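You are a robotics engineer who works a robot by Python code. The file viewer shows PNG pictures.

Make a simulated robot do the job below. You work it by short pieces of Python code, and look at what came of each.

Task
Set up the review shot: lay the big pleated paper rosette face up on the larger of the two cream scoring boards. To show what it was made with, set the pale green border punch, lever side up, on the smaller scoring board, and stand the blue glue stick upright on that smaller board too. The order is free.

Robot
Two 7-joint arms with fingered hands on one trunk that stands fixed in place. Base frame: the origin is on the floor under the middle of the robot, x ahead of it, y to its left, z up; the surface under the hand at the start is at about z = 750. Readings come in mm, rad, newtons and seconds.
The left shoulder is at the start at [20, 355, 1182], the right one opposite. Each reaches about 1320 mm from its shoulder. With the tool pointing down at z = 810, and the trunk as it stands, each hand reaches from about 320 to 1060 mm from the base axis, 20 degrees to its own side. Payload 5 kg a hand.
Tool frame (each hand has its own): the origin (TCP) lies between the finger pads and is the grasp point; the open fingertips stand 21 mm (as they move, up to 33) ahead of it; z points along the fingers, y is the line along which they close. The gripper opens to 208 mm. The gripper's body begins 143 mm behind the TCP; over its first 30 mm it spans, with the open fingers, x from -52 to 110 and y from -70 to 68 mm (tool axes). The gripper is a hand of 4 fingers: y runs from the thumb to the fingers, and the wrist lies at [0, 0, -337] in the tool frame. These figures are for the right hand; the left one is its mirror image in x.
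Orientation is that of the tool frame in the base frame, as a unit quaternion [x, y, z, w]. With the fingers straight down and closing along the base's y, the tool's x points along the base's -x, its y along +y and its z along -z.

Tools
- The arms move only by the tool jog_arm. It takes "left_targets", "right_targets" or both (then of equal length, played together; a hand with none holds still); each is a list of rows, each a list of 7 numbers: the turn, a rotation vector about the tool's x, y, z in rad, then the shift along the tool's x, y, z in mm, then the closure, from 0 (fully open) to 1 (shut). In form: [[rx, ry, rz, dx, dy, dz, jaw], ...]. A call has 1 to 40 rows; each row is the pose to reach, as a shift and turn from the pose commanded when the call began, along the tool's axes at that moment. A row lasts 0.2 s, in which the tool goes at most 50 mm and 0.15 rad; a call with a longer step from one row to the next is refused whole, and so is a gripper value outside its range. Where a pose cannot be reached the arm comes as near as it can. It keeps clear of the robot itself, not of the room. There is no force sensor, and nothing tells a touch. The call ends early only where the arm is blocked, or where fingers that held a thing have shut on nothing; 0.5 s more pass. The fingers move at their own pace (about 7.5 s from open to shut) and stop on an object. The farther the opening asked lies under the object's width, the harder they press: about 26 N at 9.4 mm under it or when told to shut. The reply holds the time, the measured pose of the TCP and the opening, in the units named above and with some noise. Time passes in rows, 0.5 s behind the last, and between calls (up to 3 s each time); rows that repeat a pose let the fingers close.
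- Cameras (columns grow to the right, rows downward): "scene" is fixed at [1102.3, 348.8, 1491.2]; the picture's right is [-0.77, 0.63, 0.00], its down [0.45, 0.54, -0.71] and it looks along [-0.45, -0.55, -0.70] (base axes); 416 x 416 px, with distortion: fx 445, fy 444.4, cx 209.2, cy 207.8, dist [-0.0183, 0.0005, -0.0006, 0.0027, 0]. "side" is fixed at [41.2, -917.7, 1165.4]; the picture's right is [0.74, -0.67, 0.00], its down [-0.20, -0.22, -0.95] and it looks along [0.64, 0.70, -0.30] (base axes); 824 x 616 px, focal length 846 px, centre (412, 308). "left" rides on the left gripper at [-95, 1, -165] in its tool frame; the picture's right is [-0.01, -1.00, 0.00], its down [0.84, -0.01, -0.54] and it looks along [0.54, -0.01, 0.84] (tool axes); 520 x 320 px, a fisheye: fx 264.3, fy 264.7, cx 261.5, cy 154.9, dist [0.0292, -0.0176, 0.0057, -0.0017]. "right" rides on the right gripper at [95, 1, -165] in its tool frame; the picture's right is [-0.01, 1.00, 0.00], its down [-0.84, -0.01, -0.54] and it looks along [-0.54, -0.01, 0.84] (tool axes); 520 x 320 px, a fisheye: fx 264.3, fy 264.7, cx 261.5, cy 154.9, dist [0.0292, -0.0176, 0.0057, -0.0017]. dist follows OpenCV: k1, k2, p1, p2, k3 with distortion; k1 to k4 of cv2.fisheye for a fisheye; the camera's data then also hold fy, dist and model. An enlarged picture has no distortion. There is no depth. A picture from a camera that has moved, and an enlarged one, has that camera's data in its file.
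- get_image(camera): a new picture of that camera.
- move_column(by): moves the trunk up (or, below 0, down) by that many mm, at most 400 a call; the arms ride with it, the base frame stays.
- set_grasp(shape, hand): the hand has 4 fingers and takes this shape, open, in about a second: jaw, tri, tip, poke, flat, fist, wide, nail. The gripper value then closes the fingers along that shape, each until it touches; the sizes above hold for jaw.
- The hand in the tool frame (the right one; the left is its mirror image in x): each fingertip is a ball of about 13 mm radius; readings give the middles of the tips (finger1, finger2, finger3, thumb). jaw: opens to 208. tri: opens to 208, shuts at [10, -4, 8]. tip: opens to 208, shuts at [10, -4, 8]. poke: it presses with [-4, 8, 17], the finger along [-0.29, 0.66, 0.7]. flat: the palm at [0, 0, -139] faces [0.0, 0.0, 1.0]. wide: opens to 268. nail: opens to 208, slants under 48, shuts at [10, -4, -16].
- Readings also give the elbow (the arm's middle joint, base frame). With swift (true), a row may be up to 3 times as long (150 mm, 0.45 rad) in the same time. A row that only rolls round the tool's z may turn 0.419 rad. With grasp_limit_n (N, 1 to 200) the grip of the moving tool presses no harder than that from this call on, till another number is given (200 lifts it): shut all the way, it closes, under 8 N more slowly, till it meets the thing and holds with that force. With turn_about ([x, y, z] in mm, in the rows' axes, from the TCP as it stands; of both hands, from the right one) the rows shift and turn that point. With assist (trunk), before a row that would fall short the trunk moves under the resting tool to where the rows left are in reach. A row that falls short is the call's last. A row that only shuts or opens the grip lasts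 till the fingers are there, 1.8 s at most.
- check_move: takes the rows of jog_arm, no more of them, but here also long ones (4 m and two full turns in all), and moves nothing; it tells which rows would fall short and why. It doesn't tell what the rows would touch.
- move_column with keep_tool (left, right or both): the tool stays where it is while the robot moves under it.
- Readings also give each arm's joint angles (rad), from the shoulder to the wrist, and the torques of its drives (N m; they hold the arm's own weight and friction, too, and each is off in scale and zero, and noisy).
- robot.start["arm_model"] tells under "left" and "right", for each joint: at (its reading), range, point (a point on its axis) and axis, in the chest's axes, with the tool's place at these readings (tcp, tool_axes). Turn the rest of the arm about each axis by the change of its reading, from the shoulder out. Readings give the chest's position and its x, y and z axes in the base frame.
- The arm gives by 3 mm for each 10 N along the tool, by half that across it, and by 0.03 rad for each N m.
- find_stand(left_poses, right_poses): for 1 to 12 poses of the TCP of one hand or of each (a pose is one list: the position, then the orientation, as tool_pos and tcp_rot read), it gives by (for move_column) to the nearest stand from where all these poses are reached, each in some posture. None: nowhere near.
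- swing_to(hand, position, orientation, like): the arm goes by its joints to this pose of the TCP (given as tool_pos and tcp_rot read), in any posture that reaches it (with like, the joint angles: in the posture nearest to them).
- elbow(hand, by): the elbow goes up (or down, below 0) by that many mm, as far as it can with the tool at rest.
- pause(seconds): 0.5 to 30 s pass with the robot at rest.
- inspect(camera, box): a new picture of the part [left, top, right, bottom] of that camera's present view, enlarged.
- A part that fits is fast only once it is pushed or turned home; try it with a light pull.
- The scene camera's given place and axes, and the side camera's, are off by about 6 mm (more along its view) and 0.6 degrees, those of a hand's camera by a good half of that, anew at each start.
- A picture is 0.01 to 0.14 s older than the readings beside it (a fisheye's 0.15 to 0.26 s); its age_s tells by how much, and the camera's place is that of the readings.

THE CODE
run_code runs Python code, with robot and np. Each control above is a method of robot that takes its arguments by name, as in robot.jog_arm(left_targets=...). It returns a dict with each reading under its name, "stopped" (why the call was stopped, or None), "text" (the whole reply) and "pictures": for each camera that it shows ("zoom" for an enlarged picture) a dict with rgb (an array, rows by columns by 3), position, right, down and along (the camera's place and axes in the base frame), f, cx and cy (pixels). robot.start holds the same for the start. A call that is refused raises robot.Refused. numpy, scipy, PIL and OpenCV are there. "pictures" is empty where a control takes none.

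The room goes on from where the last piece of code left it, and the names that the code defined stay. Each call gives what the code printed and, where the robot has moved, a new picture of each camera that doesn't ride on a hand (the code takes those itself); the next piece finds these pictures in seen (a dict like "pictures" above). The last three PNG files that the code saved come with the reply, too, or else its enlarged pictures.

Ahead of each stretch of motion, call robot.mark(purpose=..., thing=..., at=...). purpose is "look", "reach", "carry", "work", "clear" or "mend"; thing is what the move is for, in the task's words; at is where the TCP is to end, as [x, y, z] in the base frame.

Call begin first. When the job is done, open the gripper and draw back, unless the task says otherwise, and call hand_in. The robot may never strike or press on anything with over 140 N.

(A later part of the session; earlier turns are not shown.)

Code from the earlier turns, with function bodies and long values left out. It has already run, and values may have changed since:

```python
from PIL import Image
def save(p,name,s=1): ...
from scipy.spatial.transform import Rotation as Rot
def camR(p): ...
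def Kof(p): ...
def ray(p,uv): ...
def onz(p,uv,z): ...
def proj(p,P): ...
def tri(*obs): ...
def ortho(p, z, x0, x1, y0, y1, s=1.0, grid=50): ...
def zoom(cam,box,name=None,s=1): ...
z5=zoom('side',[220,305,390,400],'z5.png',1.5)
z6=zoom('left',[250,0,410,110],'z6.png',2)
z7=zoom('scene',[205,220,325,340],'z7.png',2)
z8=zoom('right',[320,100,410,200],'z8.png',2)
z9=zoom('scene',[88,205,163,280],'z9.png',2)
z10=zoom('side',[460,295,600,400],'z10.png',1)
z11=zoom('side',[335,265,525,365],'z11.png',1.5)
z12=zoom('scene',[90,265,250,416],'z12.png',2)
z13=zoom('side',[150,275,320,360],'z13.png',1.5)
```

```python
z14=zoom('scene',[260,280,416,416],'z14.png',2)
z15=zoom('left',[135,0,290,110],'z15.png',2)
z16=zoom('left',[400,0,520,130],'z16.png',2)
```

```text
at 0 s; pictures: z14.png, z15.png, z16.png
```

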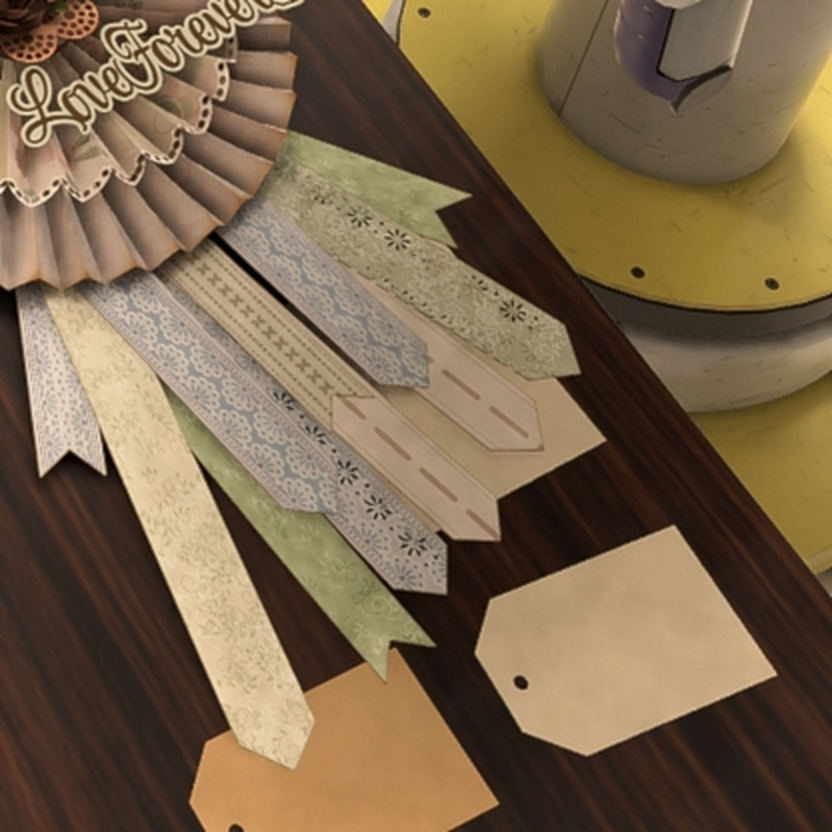

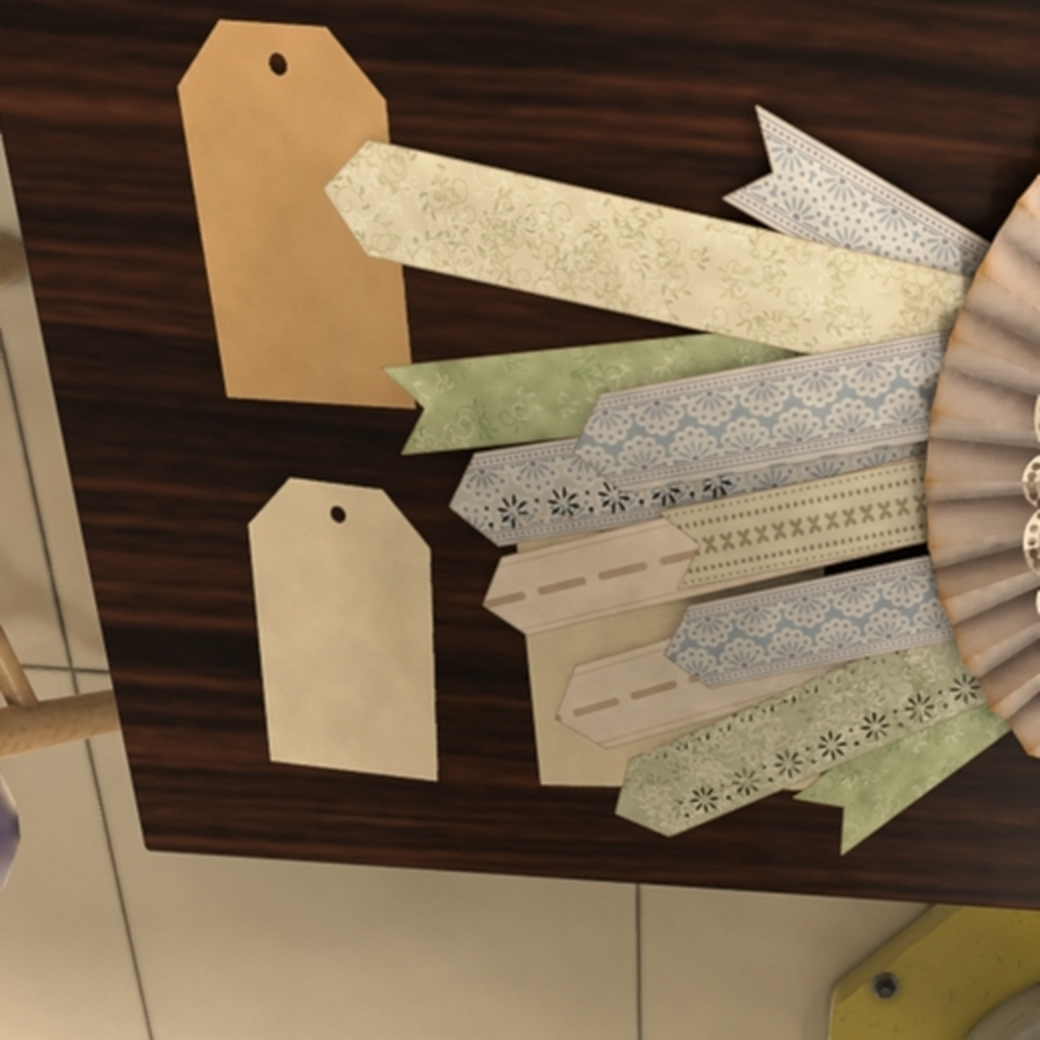

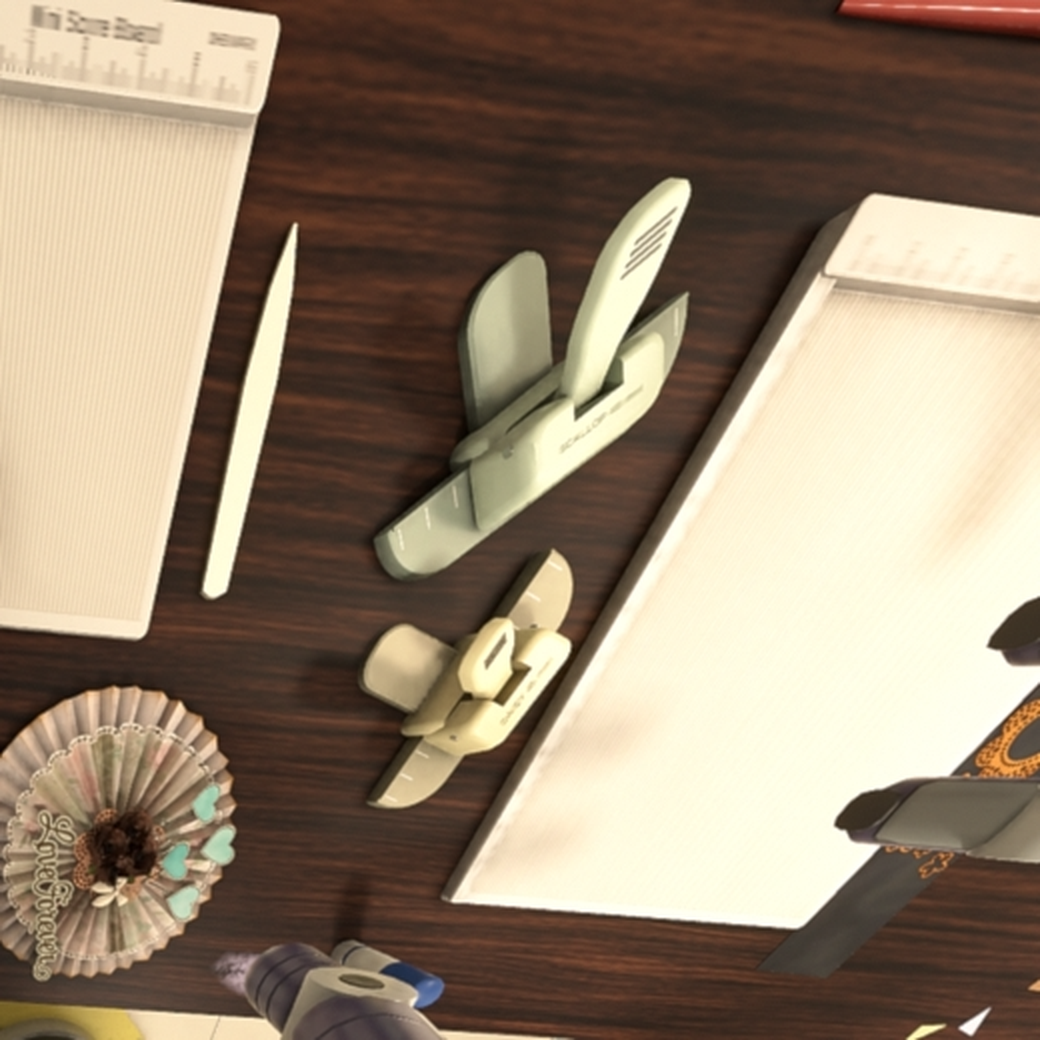

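```python
z17=zoom('right',[425,0,520,105],'z17.png',2)
z18=zoom('scene',[40,95,260,230],'z18.png',2.5)
z19=zoom('side',[380,365,824,616],'z19.png',1.5)
```

```text
at 0 s; pictures: z17.png, z18.png, z19.png
```

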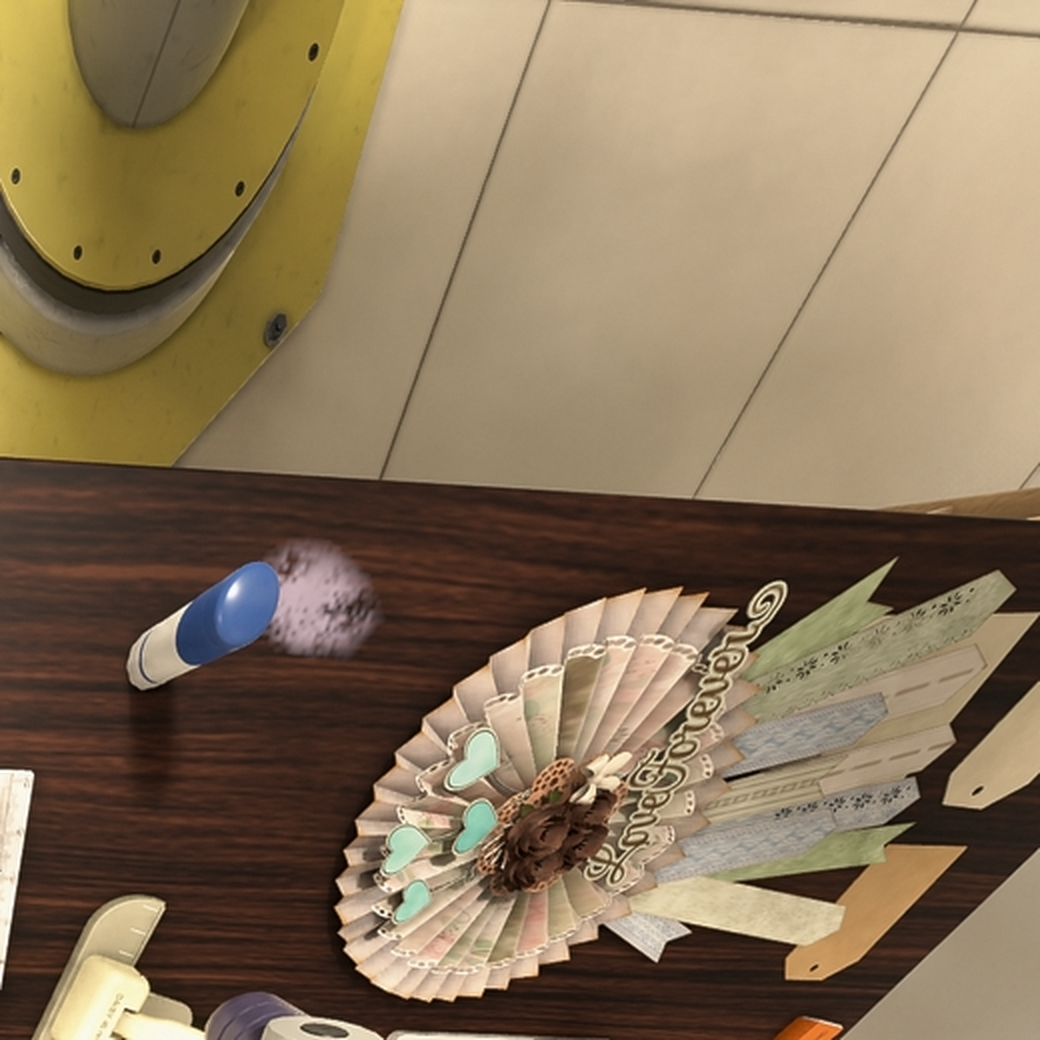

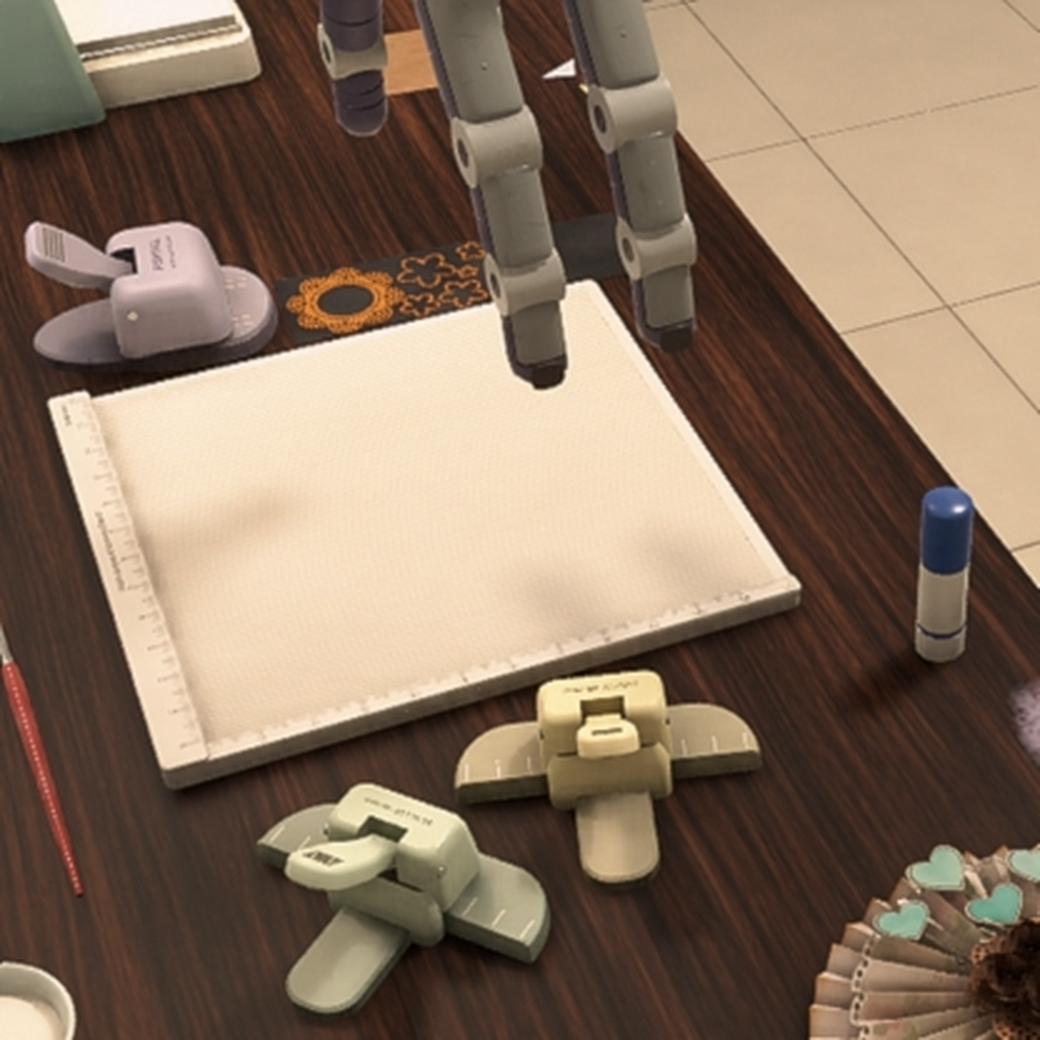

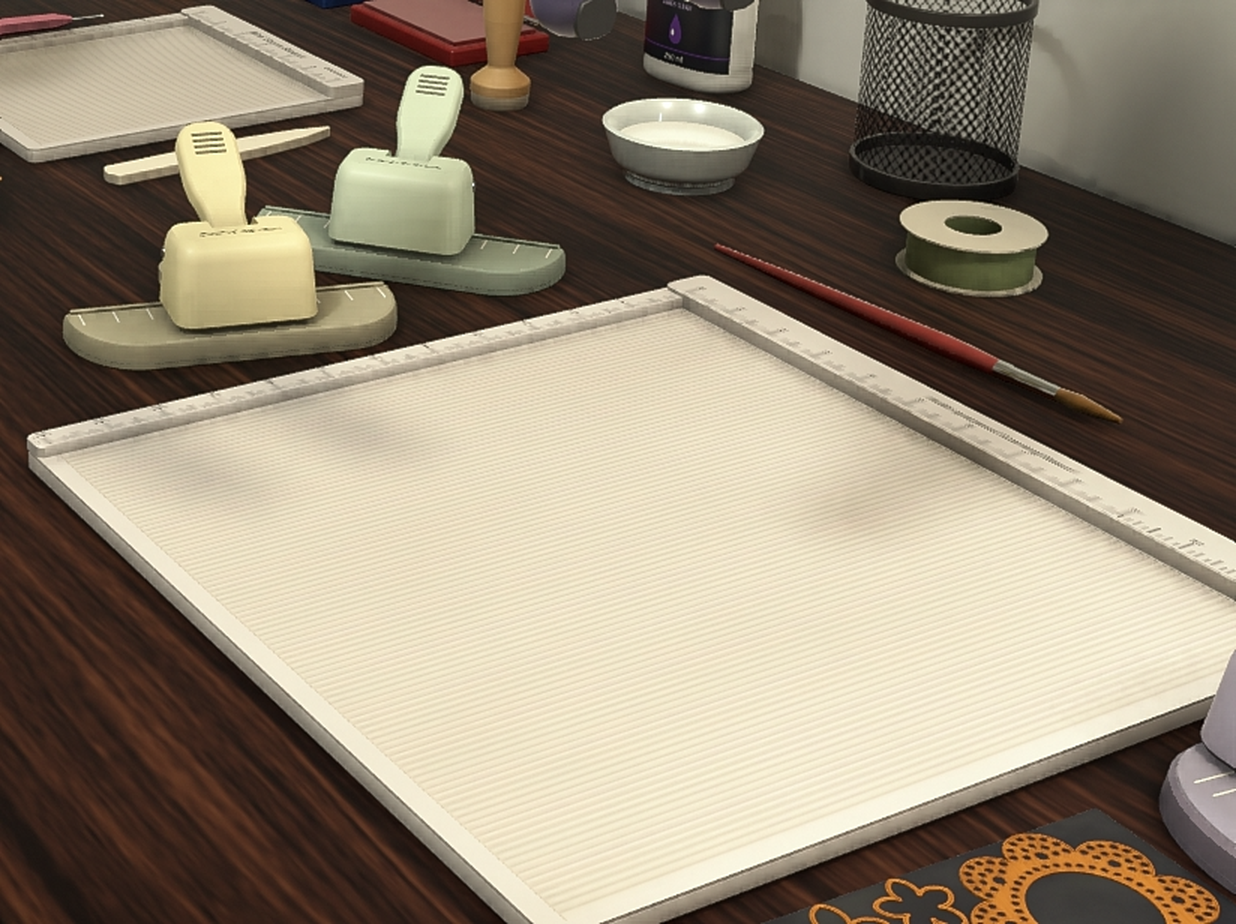

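```python
z20=zoom('scene',[190,140,265,215],'z20.png',2)
z21=zoom('side',[270,345,420,460],'z21.png',1.5)
z22=zoom('right',[120,100,330,230],'z22.png',2)
```

```text
at 0 s; pictures: z20.png, z21.png, z22.png
```

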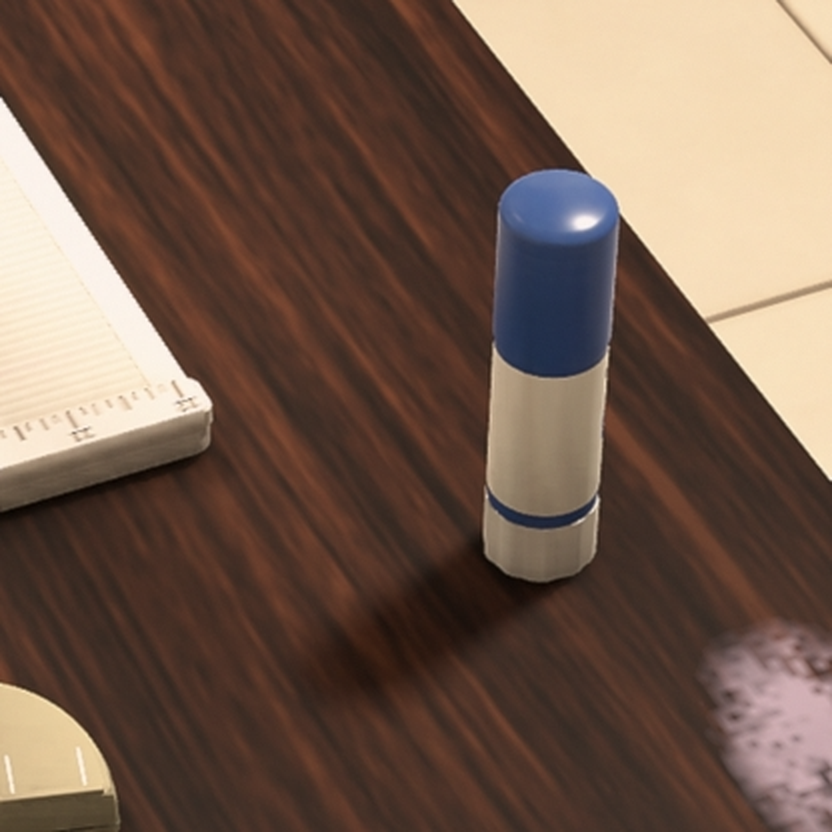

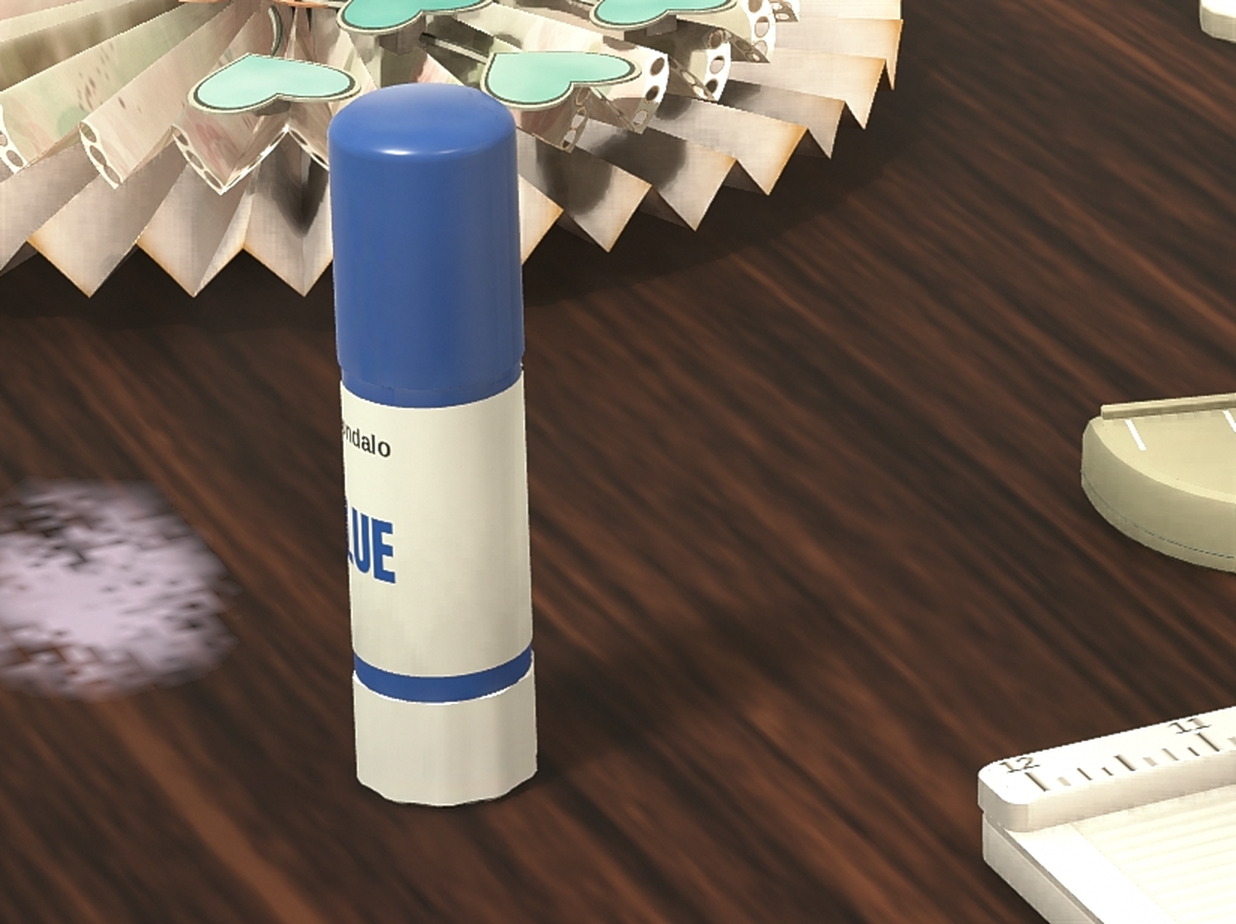

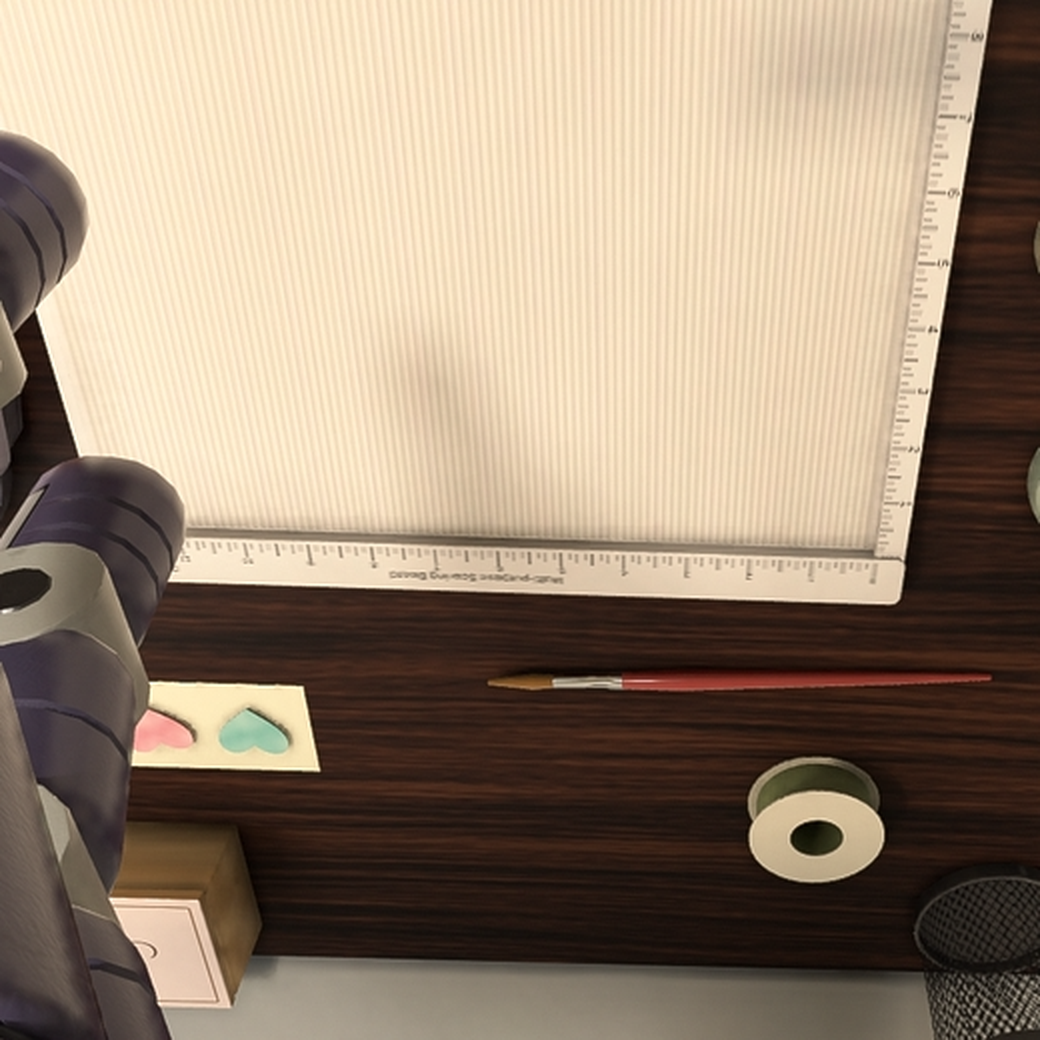

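```python
from scipy.optimize import least_squares
Z={'z5':(z5,1.5,'side'),'z6':(z6,2,'left'),'z7':(z7,2,'scene'),'z8':(z8,2,'right'),'z9':(z9,2,'scene'),'z10':(z10,1,'side'),'z11':(z11,1.5,'side'),'z12':(z12,2,'scene'),'z13':(z13,1.5,'side'),'z14':(z14,2,'scene'),'z15':(z15,2,'left'),'z16':(z16,2,'left'),'z17':(z17,2,'right'),'z18':(z18,2.5,'scene'),'z19':(z19,1.5,'side'),'z20':(z20,2,'scene'),'z21':(z21,1.5,'side'),'z22':(z22,2,'right')}
OBS={
'ctag_hole':dict(z13=(584,398),z14=(520,683),z15=(338,514),z17=(978,791)),
'otag_hole':dict(z13=(1022,332),z14=(236,829),z15=(278,64),z17=(814,967)),
'ctag_c1':dict(z13=(223,409),z14=(778,675),z15=(271,760)),
'ctag_c2':dict(z13=(265,476),z14=(674,525),z15=(437,780)),
'utag_c':dict(z13=(303,518),z14=(606,440),z15=(541,784),z17=(1037,613)),
'otag_c':dict(z13=(674,350),z14=(499,803),z15=(227,397),z17=(966,846)),
'gtail':dict(z13=(332,671),z14=(472,195),z15=(842,855),z17=(897,557)),
'btail1':dict(z13=(1205,459),z14=(40,477),z15=(756,104),z17=(657,962)),
'btail2':dict(z13=(1104,463),z14=(106,475),z15=(723,199),z17=(691,932)),
'gtail2':dict(z13=(684,412),z14=(436,647),z15=(402,454),z17=(915,822)),
'longtail':dict(z13=(925,356),z14=(294,769),z15=(324,188)),
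'mk_p3':dict(z8=(831,276),z9=(715,467),z16=(403,549)),
'mk_m3':dict(z8=(156,674),z9=(129,247),z10=(684,479)),
'mk_m2':dict(z8=(224,633),z9=(192,270),z10=(615,470)),
'mk_p1':dict(z8=(669,371),z9=(580,416),z10=(216,415),z16=(457,508)),
'rib_m':dict(z8=(706,900),z10=(479,101),z9=(174,314)),
'rib_p':dict(z8=(782,861),z10=(419,95),z9=(238,339)),
'brush_end':dict(z19=(716,247),z18=(79,892),z22=(991,678),z8=(34,1005)),
'brush_tip':dict(z19=(1123,420),z22=(487,683)),
'bone_tip':dict(z11=(1063,558),z12=(141,268),z16=(296,223)),
'hA':dict(z6=(718,372),z7=(203,219),z5=(918,391)),
'hB':dict(z6=(745,500),z7=(268,144),z5=(795,455)),
'hC':dict(z6=(639,531),z7=(346,194),z5=(686,392)),
'hD':dict(z6=(654,628),z7=(398,141),z5=(573,456)),
'big_inner':dict(z19=(686,306),z22=(874,549)),
'sm_groove':dict(z11=(391,599),z12=(571,199)),
}
TAB=['ctag_hole','otag_hole','ctag_c1','ctag_c2','utag_c','otag_c']
CAMS=['scene','side','left','right']
CORR={c:np.zeros(6) for c in CAMS}
def fix(p,cam,corr=None):
    c=(corr or CORR)[cam];q=dict(p);R=camR(p)
    u,_,vt=np.linalg.svd(R);R=u@vt
    R2=R@Rot.from_rotvec(c[:3]).as_matrix()
    q['right'],q['down'],q['along']=R2.T
    q['position']=np.array(p['position'])+R@c[3:]
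    return q
def px(zn,uv):
    s=Z[zn][1];return (np.array(uv,float)+.5)/s-.5
def C(zn,corr=None): return fix(Z[zn][0],Z[zn][2],corr)
def T(**o): return tri(*[(C(k),px(k,v)) for k,v in o.items()])
def ON(zn,uv,z): return onz(C(zn),px(zn,uv),z).round(1)
def BA(verbose=True):
    global CORR,PTS,ZT
    names=list(OBS);X0=np.array([T(**OBS[n])[0] for n in names])
    def res(v):
        corr={c:v[6*i:6*i+6] for i,c in enumerate(CAMS)};zt=v[24];X=v[25:].reshape(-1,3);r=[]
        cs={zn:C(zn,corr) for zn in Z}
        for n,P in zip(names,X):
            for zn,uv in OBS[n].items():
                r+=list((proj(cs[zn],P)[0]-px(zn,uv))/0.8)
            if n in TAB: r.append((P[2]-zt-0.5)/0.3)
        for c in CAMS:
            k=1 if c in('scene','side') else .55
            r+=list(corr[c][:3]/(0.007*k))+list(corr[c][3:]/(np.array([4,4,7])*k))
        r.append((zt-750)/3)
        return np.array(r)
    v0=np.r_[np.concatenate([CORR[c] for c in CAMS]),750,X0.ravel()]
    s=least_squares(res,v0,loss='soft_l1',f_scale=2,x_scale='jac')
    CORR={c:s.x[6*i:6*i+6] for i,c in enumerate(CAMS)};ZT=s.x[24];PTS=dict(zip(names,s.x[25:].reshape(-1,3)))
    print('cost',s.cost,'table',ZT)
    for c in CAMS: print(c,np.degrees(CORR[c][:3]).round(2),CORR[c][3:].round(1))
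    if verbose:
        for n in names: print(n,PTS[n].round(1),T(**OBS[n])[1])
BA()
```

```text
cost 20.00241530762377 table 751.0947516660674
scene [-0.29 -0.14 -0.12] [-0.2  1.9  8.9]
side [0.23 0.17 0.39] [-0.9 -3.  -1.1]
left [-0.21  0.03 -0.14] [-1.9  0.4  5.1]
right [-0.11 -0.14  0.13] [-2.   1.4  0.9]
ctag_hole [717.  263.6 751.6] [0.2, 0.3, 0.2, 0.3]
otag_hole [818.3 237.5 751.7] [0.2, 0.2, 0.3, 0.3]
ctag_c1 [653.4 312.5 751.7] [0.1, 0.2, 0.2]
ctag_c2 [636.9 262.8 751.5] [0.3, 0.3, 0.0]
utag_c [628.8 230.8 751.5] [0.3, 0.2, 0.2, 0.4]
otag_c [751.7 281.9 751.6] [0.3, 0.1, 0.3, 0.3]
gtail [586.3 141.5 751.2] [0.2, 0.3, 0.4, 0.3]
btail1 [786.2 121.7 755.2] [0.1, 0.1, 0.2, 0.3]
btail2 [768.7 134.8 755. ] [0.1, 0.1, 0.1, 0.1]
gtail2 [728.2 239.7 751.4] [0.1, 0.2, 0.1, 0.2]
longtail [791.3 236.8 751.8] [0.5, 0.2, 0.3]
mk_p3 [ 809.5 -200.3  762.5] [0.1, 0.2, 0.2]
mk_m3 [ 867.9 -322.   762.1] [0.0, 0.0, 0.0]
mk_m2 [ 861.3 -308.6  762.1] [0.0, 0.0, 0.0]
mk_p1 [ 822.4 -227.4  762.3] [0.1, 0.1, 0.1, 0.2]
rib_m [ 889.9 -244.3  825.1] [0.1, 0.1, 0.1]
rib_p [ 884.  -231.9  825. ] [0.1, 0.1, 0.0]
brush_end [ 958.  -353.6  752.3] [0.7, 0.6, 0.3, 0.2]
brush_tip [ 904.2 -572.4  757.7] [0.1, 0.1]
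bone_tip [ 947.1 -119.   755.8] [0.0, 0.0, 0.0]
hA [696.6 -69.8 784.4] [0.3, 0.3, 0.4]
hB [661.3 -79.3 783.4] [0.1, 0.2, 0.2]
hC [659.9 -48.3 787.7] [0.1, 0.4, 0.2]
hD [630.5 -54.6 784.4] [0.1, 0.5, 0.4]
big_inner [ 870.7 -393.8  759.7] [0.9, 0.9]
sm_groove [809.  -41.4 759.4] [0.1, 0.1]
at 0 s; pictures: none, as the robot has not moved
```

```python
print('glue top',T(z20=(558,200),z21=(422,112),z17=(250,598)))
print('glue bottom front',ON('z20',(541,582),751),ON('z21',(447,806),751), 'L/R',ON('z21',(357,775),751),ON('z21',(537,770),751))
# small board
print('small near-right',ON('z12',(588,180),759.4),ON('z11',(368,617),759.4))
print('small inner far-left',ON('z11',(736,319),759.4),'inner near-left',ON('z11',(86,417),759.4),'inner far right',ON('z11',(1070,490),759.4))
print('fence top',T(z11=(1143,448),z12=(38,372),z16=(281,15)),T(z11=(1066,463),z12=(104,351),z16=(262,108)))
print('big corners',ON('z18',(597,280),759.5),ON('z18',(803,585),765),ON('z18',(168,775),767),ON('z18',(47,399),767),ON('z18',(92,397),759.5),ON('z19',(42,457),759.5))
# punch
print('slot corners',T(z8=(619,582),z9=(424,256),z16=(577,418)),T(z8=(506,645),z9=(331,220),z16=(624,382)))
print('slot back',T(z8=(643,616),z9=(396,290)),T(z8=(527,680),z9=(303,255)))
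print('pins',T(z8=(720,512),z9=(500,355),z16=(508,453)),T(z8=(400,695),z9=(227,257),z10=(532,327)))
print('fence ends',T(z8=(883,322),z9=(697,520)),T(z8=(177,730),z9=(72,285),z10=(711,453)))
print('foot end',ON('z9',(190,668),759),ON('z9',(190,695),751))
print('flowers',T(z6=(497,492),z7=(396,296)),T(z6=(566,448),z7=(327,268)),T(z6=(580,510),z7=(366,224)),T(z6=(514,551),z7=(428,256)))
print('curl',T(z6=(321,824),z7=(757,288),z5=(66,378),z17=(768,600)))
Image.fromarray(ortho(C('z6'),766,550,800,-130,120,4,25)).save('o1.png')
Image.fromarray(ortho(C('z7'),766,550,800,-130,120,4,25)).save('o2.png')
Image.fromarray(ortho(C('z8'),799,740,940,-360,-160,5,25)).save('o3.png')
```

```text
glue top (array([ 537.9, -229.4,  847.4]), [1.2, 0.3, 1.4])
glue bottom front [ 546.2 -220.4  751. ] [ 531.3 -238.   751. ] L/R [ 528.  -222.1  751. ] [ 546.9 -237.8  751. ]
small near-right [798.7 -43.8 759.4] [797.4 -46.8 759.4]
small inner far-left [1021.6   62.3  759.4] inner near-left [844.4 112.8 759.4] inner far right [977.7 -93.8 759.4]
fence top (array([998.4, -98.7, 766.6]), [0.3, 0.1, 0.3]) (array([977. , -92.7, 766.2]), [0.2, 1.1, 1.0])
big corners [ 484.5 -612.1  759.5] [ 573.  -299.5  765. ] [ 895.8 -382.   767. ] [ 809.2 -701.3  767. ] [ 784.9 -697.4  759.5] [ 572.3 -308.8  759.5]
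slot corners (array([ 838.4, -250. ,  800.1]), [0.3, 0.5, 0.7]) (array([ 847.1, -268.8,  799.9]), [0.1, 0.3, 0.4])
slot back (array([ 846.5, -245.9,  799.7]), [0.1, 0.1]) (array([ 855.6, -265.1,  799.5]), [0.3, 0.3])
pins (array([ 835.7, -229. ,  788.6]), [0.2, 0.3, 0.5]) (array([ 862.9, -283.6,  788.2]), [0.2, 0.2, 0.4])
fence ends (array([ 820.1, -191.1,  763.4]), [0.4, 0.4]) (array([ 881.8, -319.1,  763.3]), [0.3, 0.2, 0.3])
foot end [ 910.7 -224.1  759. ] [ 911.8 -224.8  751. ]
flowers (array([680.1,  -6.4, 797.1]), [0.2, 0.2]) (array([687.6, -26. , 796.1]), [0.7, 0.7]) (array([672.1, -27.4, 802.7]), [0.4, 0.4]) (array([664.1, -10.2, 798.6]), [0.2, 0.2])
curl (array([588.7,  49.6, 782.7]), [0.2, 0.2, 0.3, 0.6])
at 0 s; pictures: o1.png, o2.png, o3.png
```

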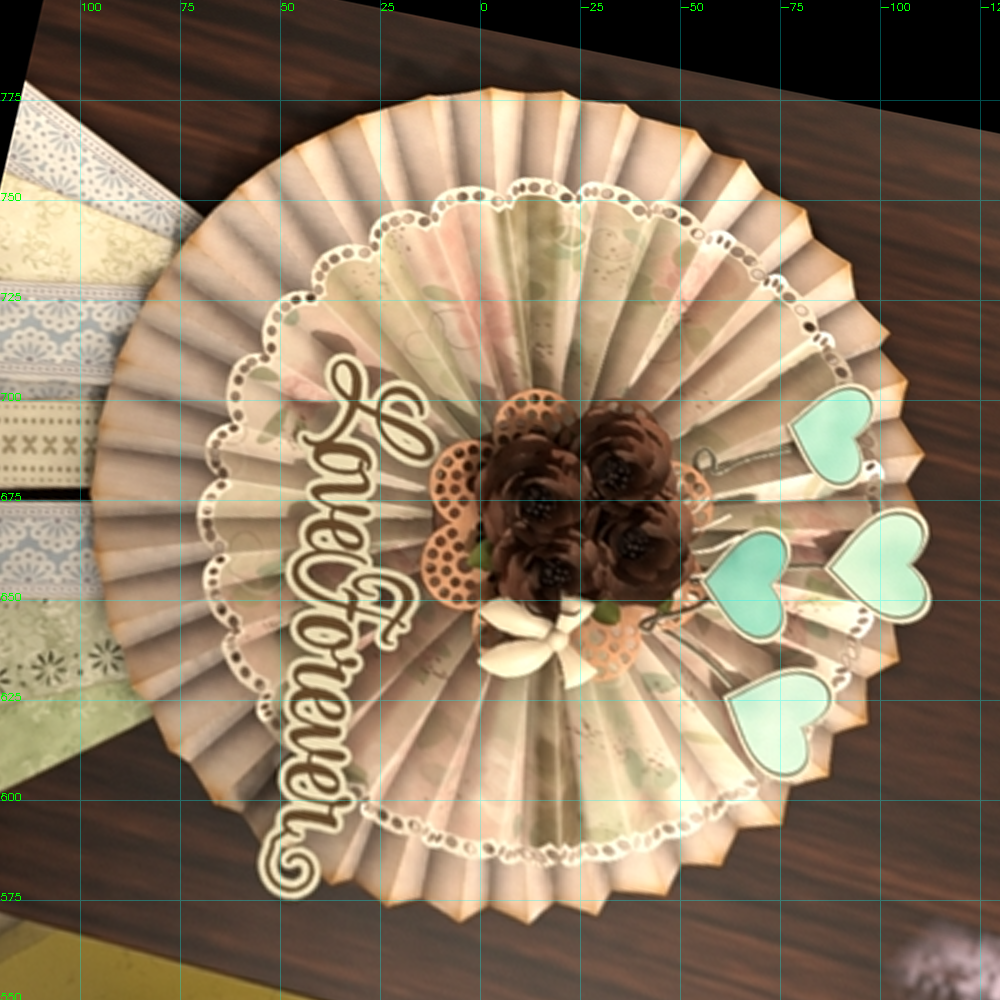

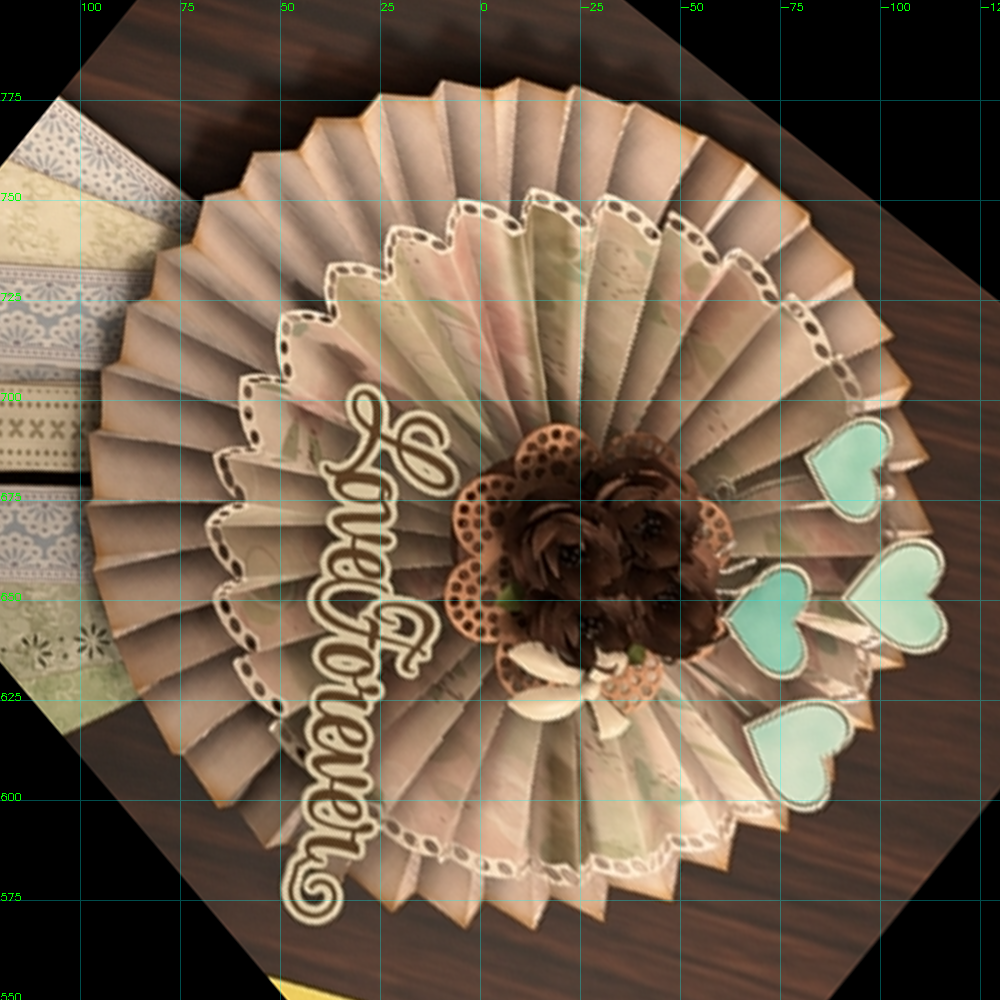

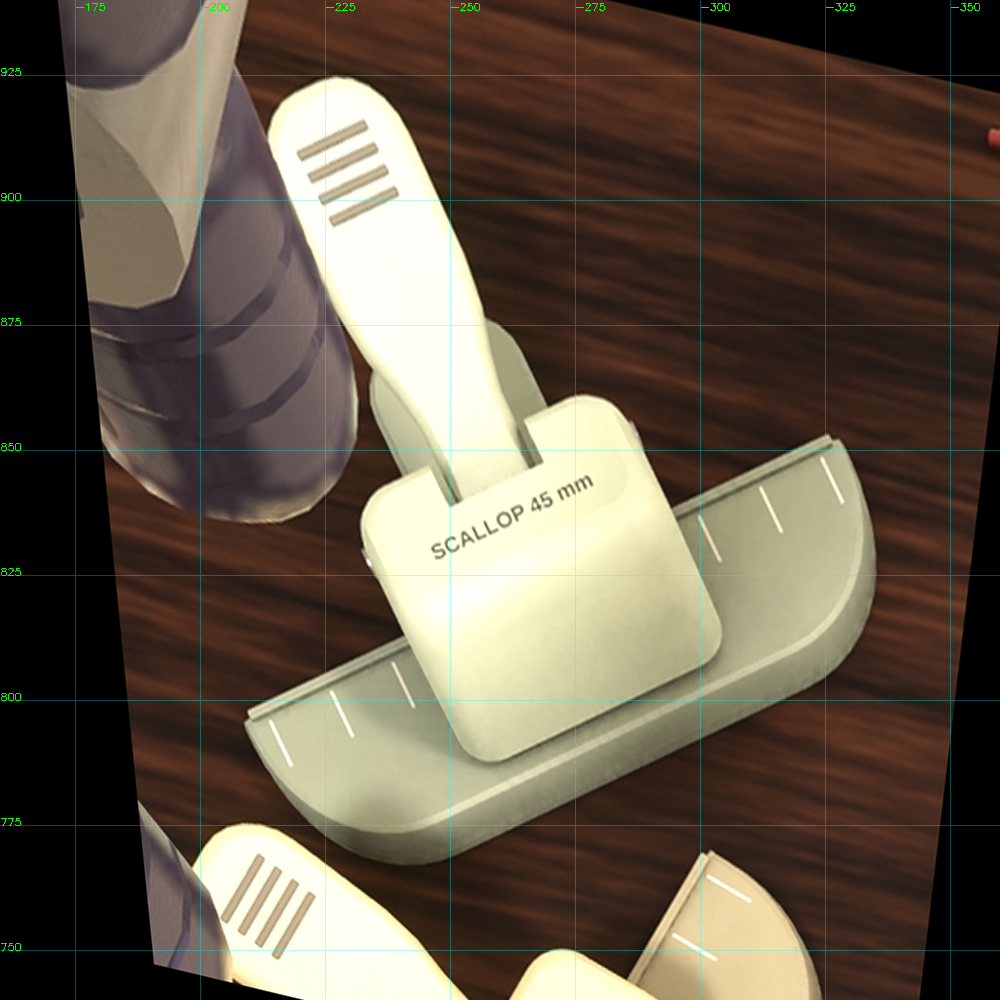

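```python
z23=zoom('side',[415,80,675,310],'z23.png',1.5)
z24=zoom('scene',[265,40,416,300],'z24.png',2.5)
# rim top points by triangulation of o1/o2 ortho matches
def o2uv(zn,c,r): return proj(C(zn),[800-r/4,120-c/4,766])[0]
prs=[((888,333),(892,336)),((908,381),(912,384)),((850,263),(853,269)),((806,210),(809,213)),((898,660),(905,666)),((866,724),(873,729)),((722,865),(727,870)),((667,895),(671,901)),((598,915),(604,921)),((528,923),(534,929)),((461,922),(467,928)),((387,906),(393,911)),((217,803),(221,808)),((168,750),(172,755))]
RP=np.array([tri((C('z6'),o2uv('z6',*a)),(C('z7'),o2uv('z7',*b)))[0] for a,b in prs]);print(RP[:,2])
top=[(888,333),(908,381),(923,455),(850,263),(806,210),(744,159),(695,130),(626,104),(563,91),(492,88),(430,95),(358,116),(296,146),(240,189),(898,660),(866,724),(829,776),(781,825),(722,865),(667,895),(598,915),(528,923),(461,922),(387,906),(217,803),(168,750),(107,632),(91,492)]
for zt in (766,768,770):
    P=np.array([onz(C('z6'),o2uv('z6',*a),zt) for a in top])
    s=least_squares(lambda v:np.hypot(P[:,0]-v[0],P[:,1]-v[1])-v[2],[675,-7,104]);print(zt,s.x.round(1),np.abs(s.fun).max().round(1))
def oncyl(zn,uv,c,r):
    p=C(zn);d=ray(p,px(zn,uv))[0];o=p['position'];a=d[:2]@d[:2];b=2*d[:2]@(o[:2]-c);cc=(o[:2]-c)@(o[:2]-c)-r*r
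    return (o+d*(-b-np.sqrt(b*b-4*a*cc))/2/a).round(1)
c=np.array([675,-6.5])
for uv in [(430,675),(527,675),(340,663),(901,635),(1044,584),(378,626),(474,632),(569,634),(297,609),(937,574),(1011,550)]: print(uv,oncyl('z5',uv,c,103.5))
# punch frame
PIN=np.array([849.3,-256.3]);ps=np.array([.901,.434]);pw=np.array([-.434,.901])
def pf(P): return np.array([(P[:2]-PIN)@ps,(P[:2]-PIN)@pw,P[2]]).round(1)
print('slot back',pf(np.array([846.5,-245.9,799.7])),'fence',pf(np.array([820.1,-191.1,763.4])),pf(np.array([881.8,-319.1,763.3])))
print('housing front bottom',pf(ON('z8',(440,402),765)),pf(ON('z10',(360,461),765)),'top front',pf(ON('z9',(430,185),799)))
print('wing front',pf(ON('z8',(400,355),751)),pf(ON('z10',(400,533),751)),'foot',pf(np.array([911.8,-224.8,751])),'block',pf(ON('z9',(345,460),759)))
```

```text
[768.  768.  769.3 767.8 770.6 770.2 770.3 770.5 771.2 771.2 771.1 770.5
 769.4 769.3]
766 [673.5  -7.2 104.6] 0.7
768 [673.9  -6.8 104.1] 0.7
770 [674.2  -6.3 103.7] 0.7
(430, 675) [590.3 -66.  757. ]
(527, 675) [601.5 -79.4 757.8]
(340, 663) [581.5 -51.  757.2]
(901, 635) [ 661.  -109.   757.5]
(1044, 584) [ 694.6 -108.1  757.8]
(378, 626) [585.3 -58.1 765.3]
(474, 632) [595.4 -72.7 765.6]
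(569, 634) [607.1 -84.6 765.5]
(297, 609) [578.3 -43.3 766.1]
(937, 574) [ 668.9 -109.8  767.2]
(1011, 550) [ 686.1 -109.4  767. ]
slot back [  2.   10.6 799.7] fence [  2.   71.4 763.4] [  2.  -70.7 763.3]
housing front bottom [-33.5   3.2 765. ] [-33.5  -0.9 765. ] top front [-24.2   1.2 799. ]
wing front [-37.2   2.  751. ] [-37.  -11.3 751. ] foot [ 70.    1.3 751. ] block [1.47e+01 6.00e-01 7.59e+02]
at 0 s; pictures: z23.png, z24.png
```

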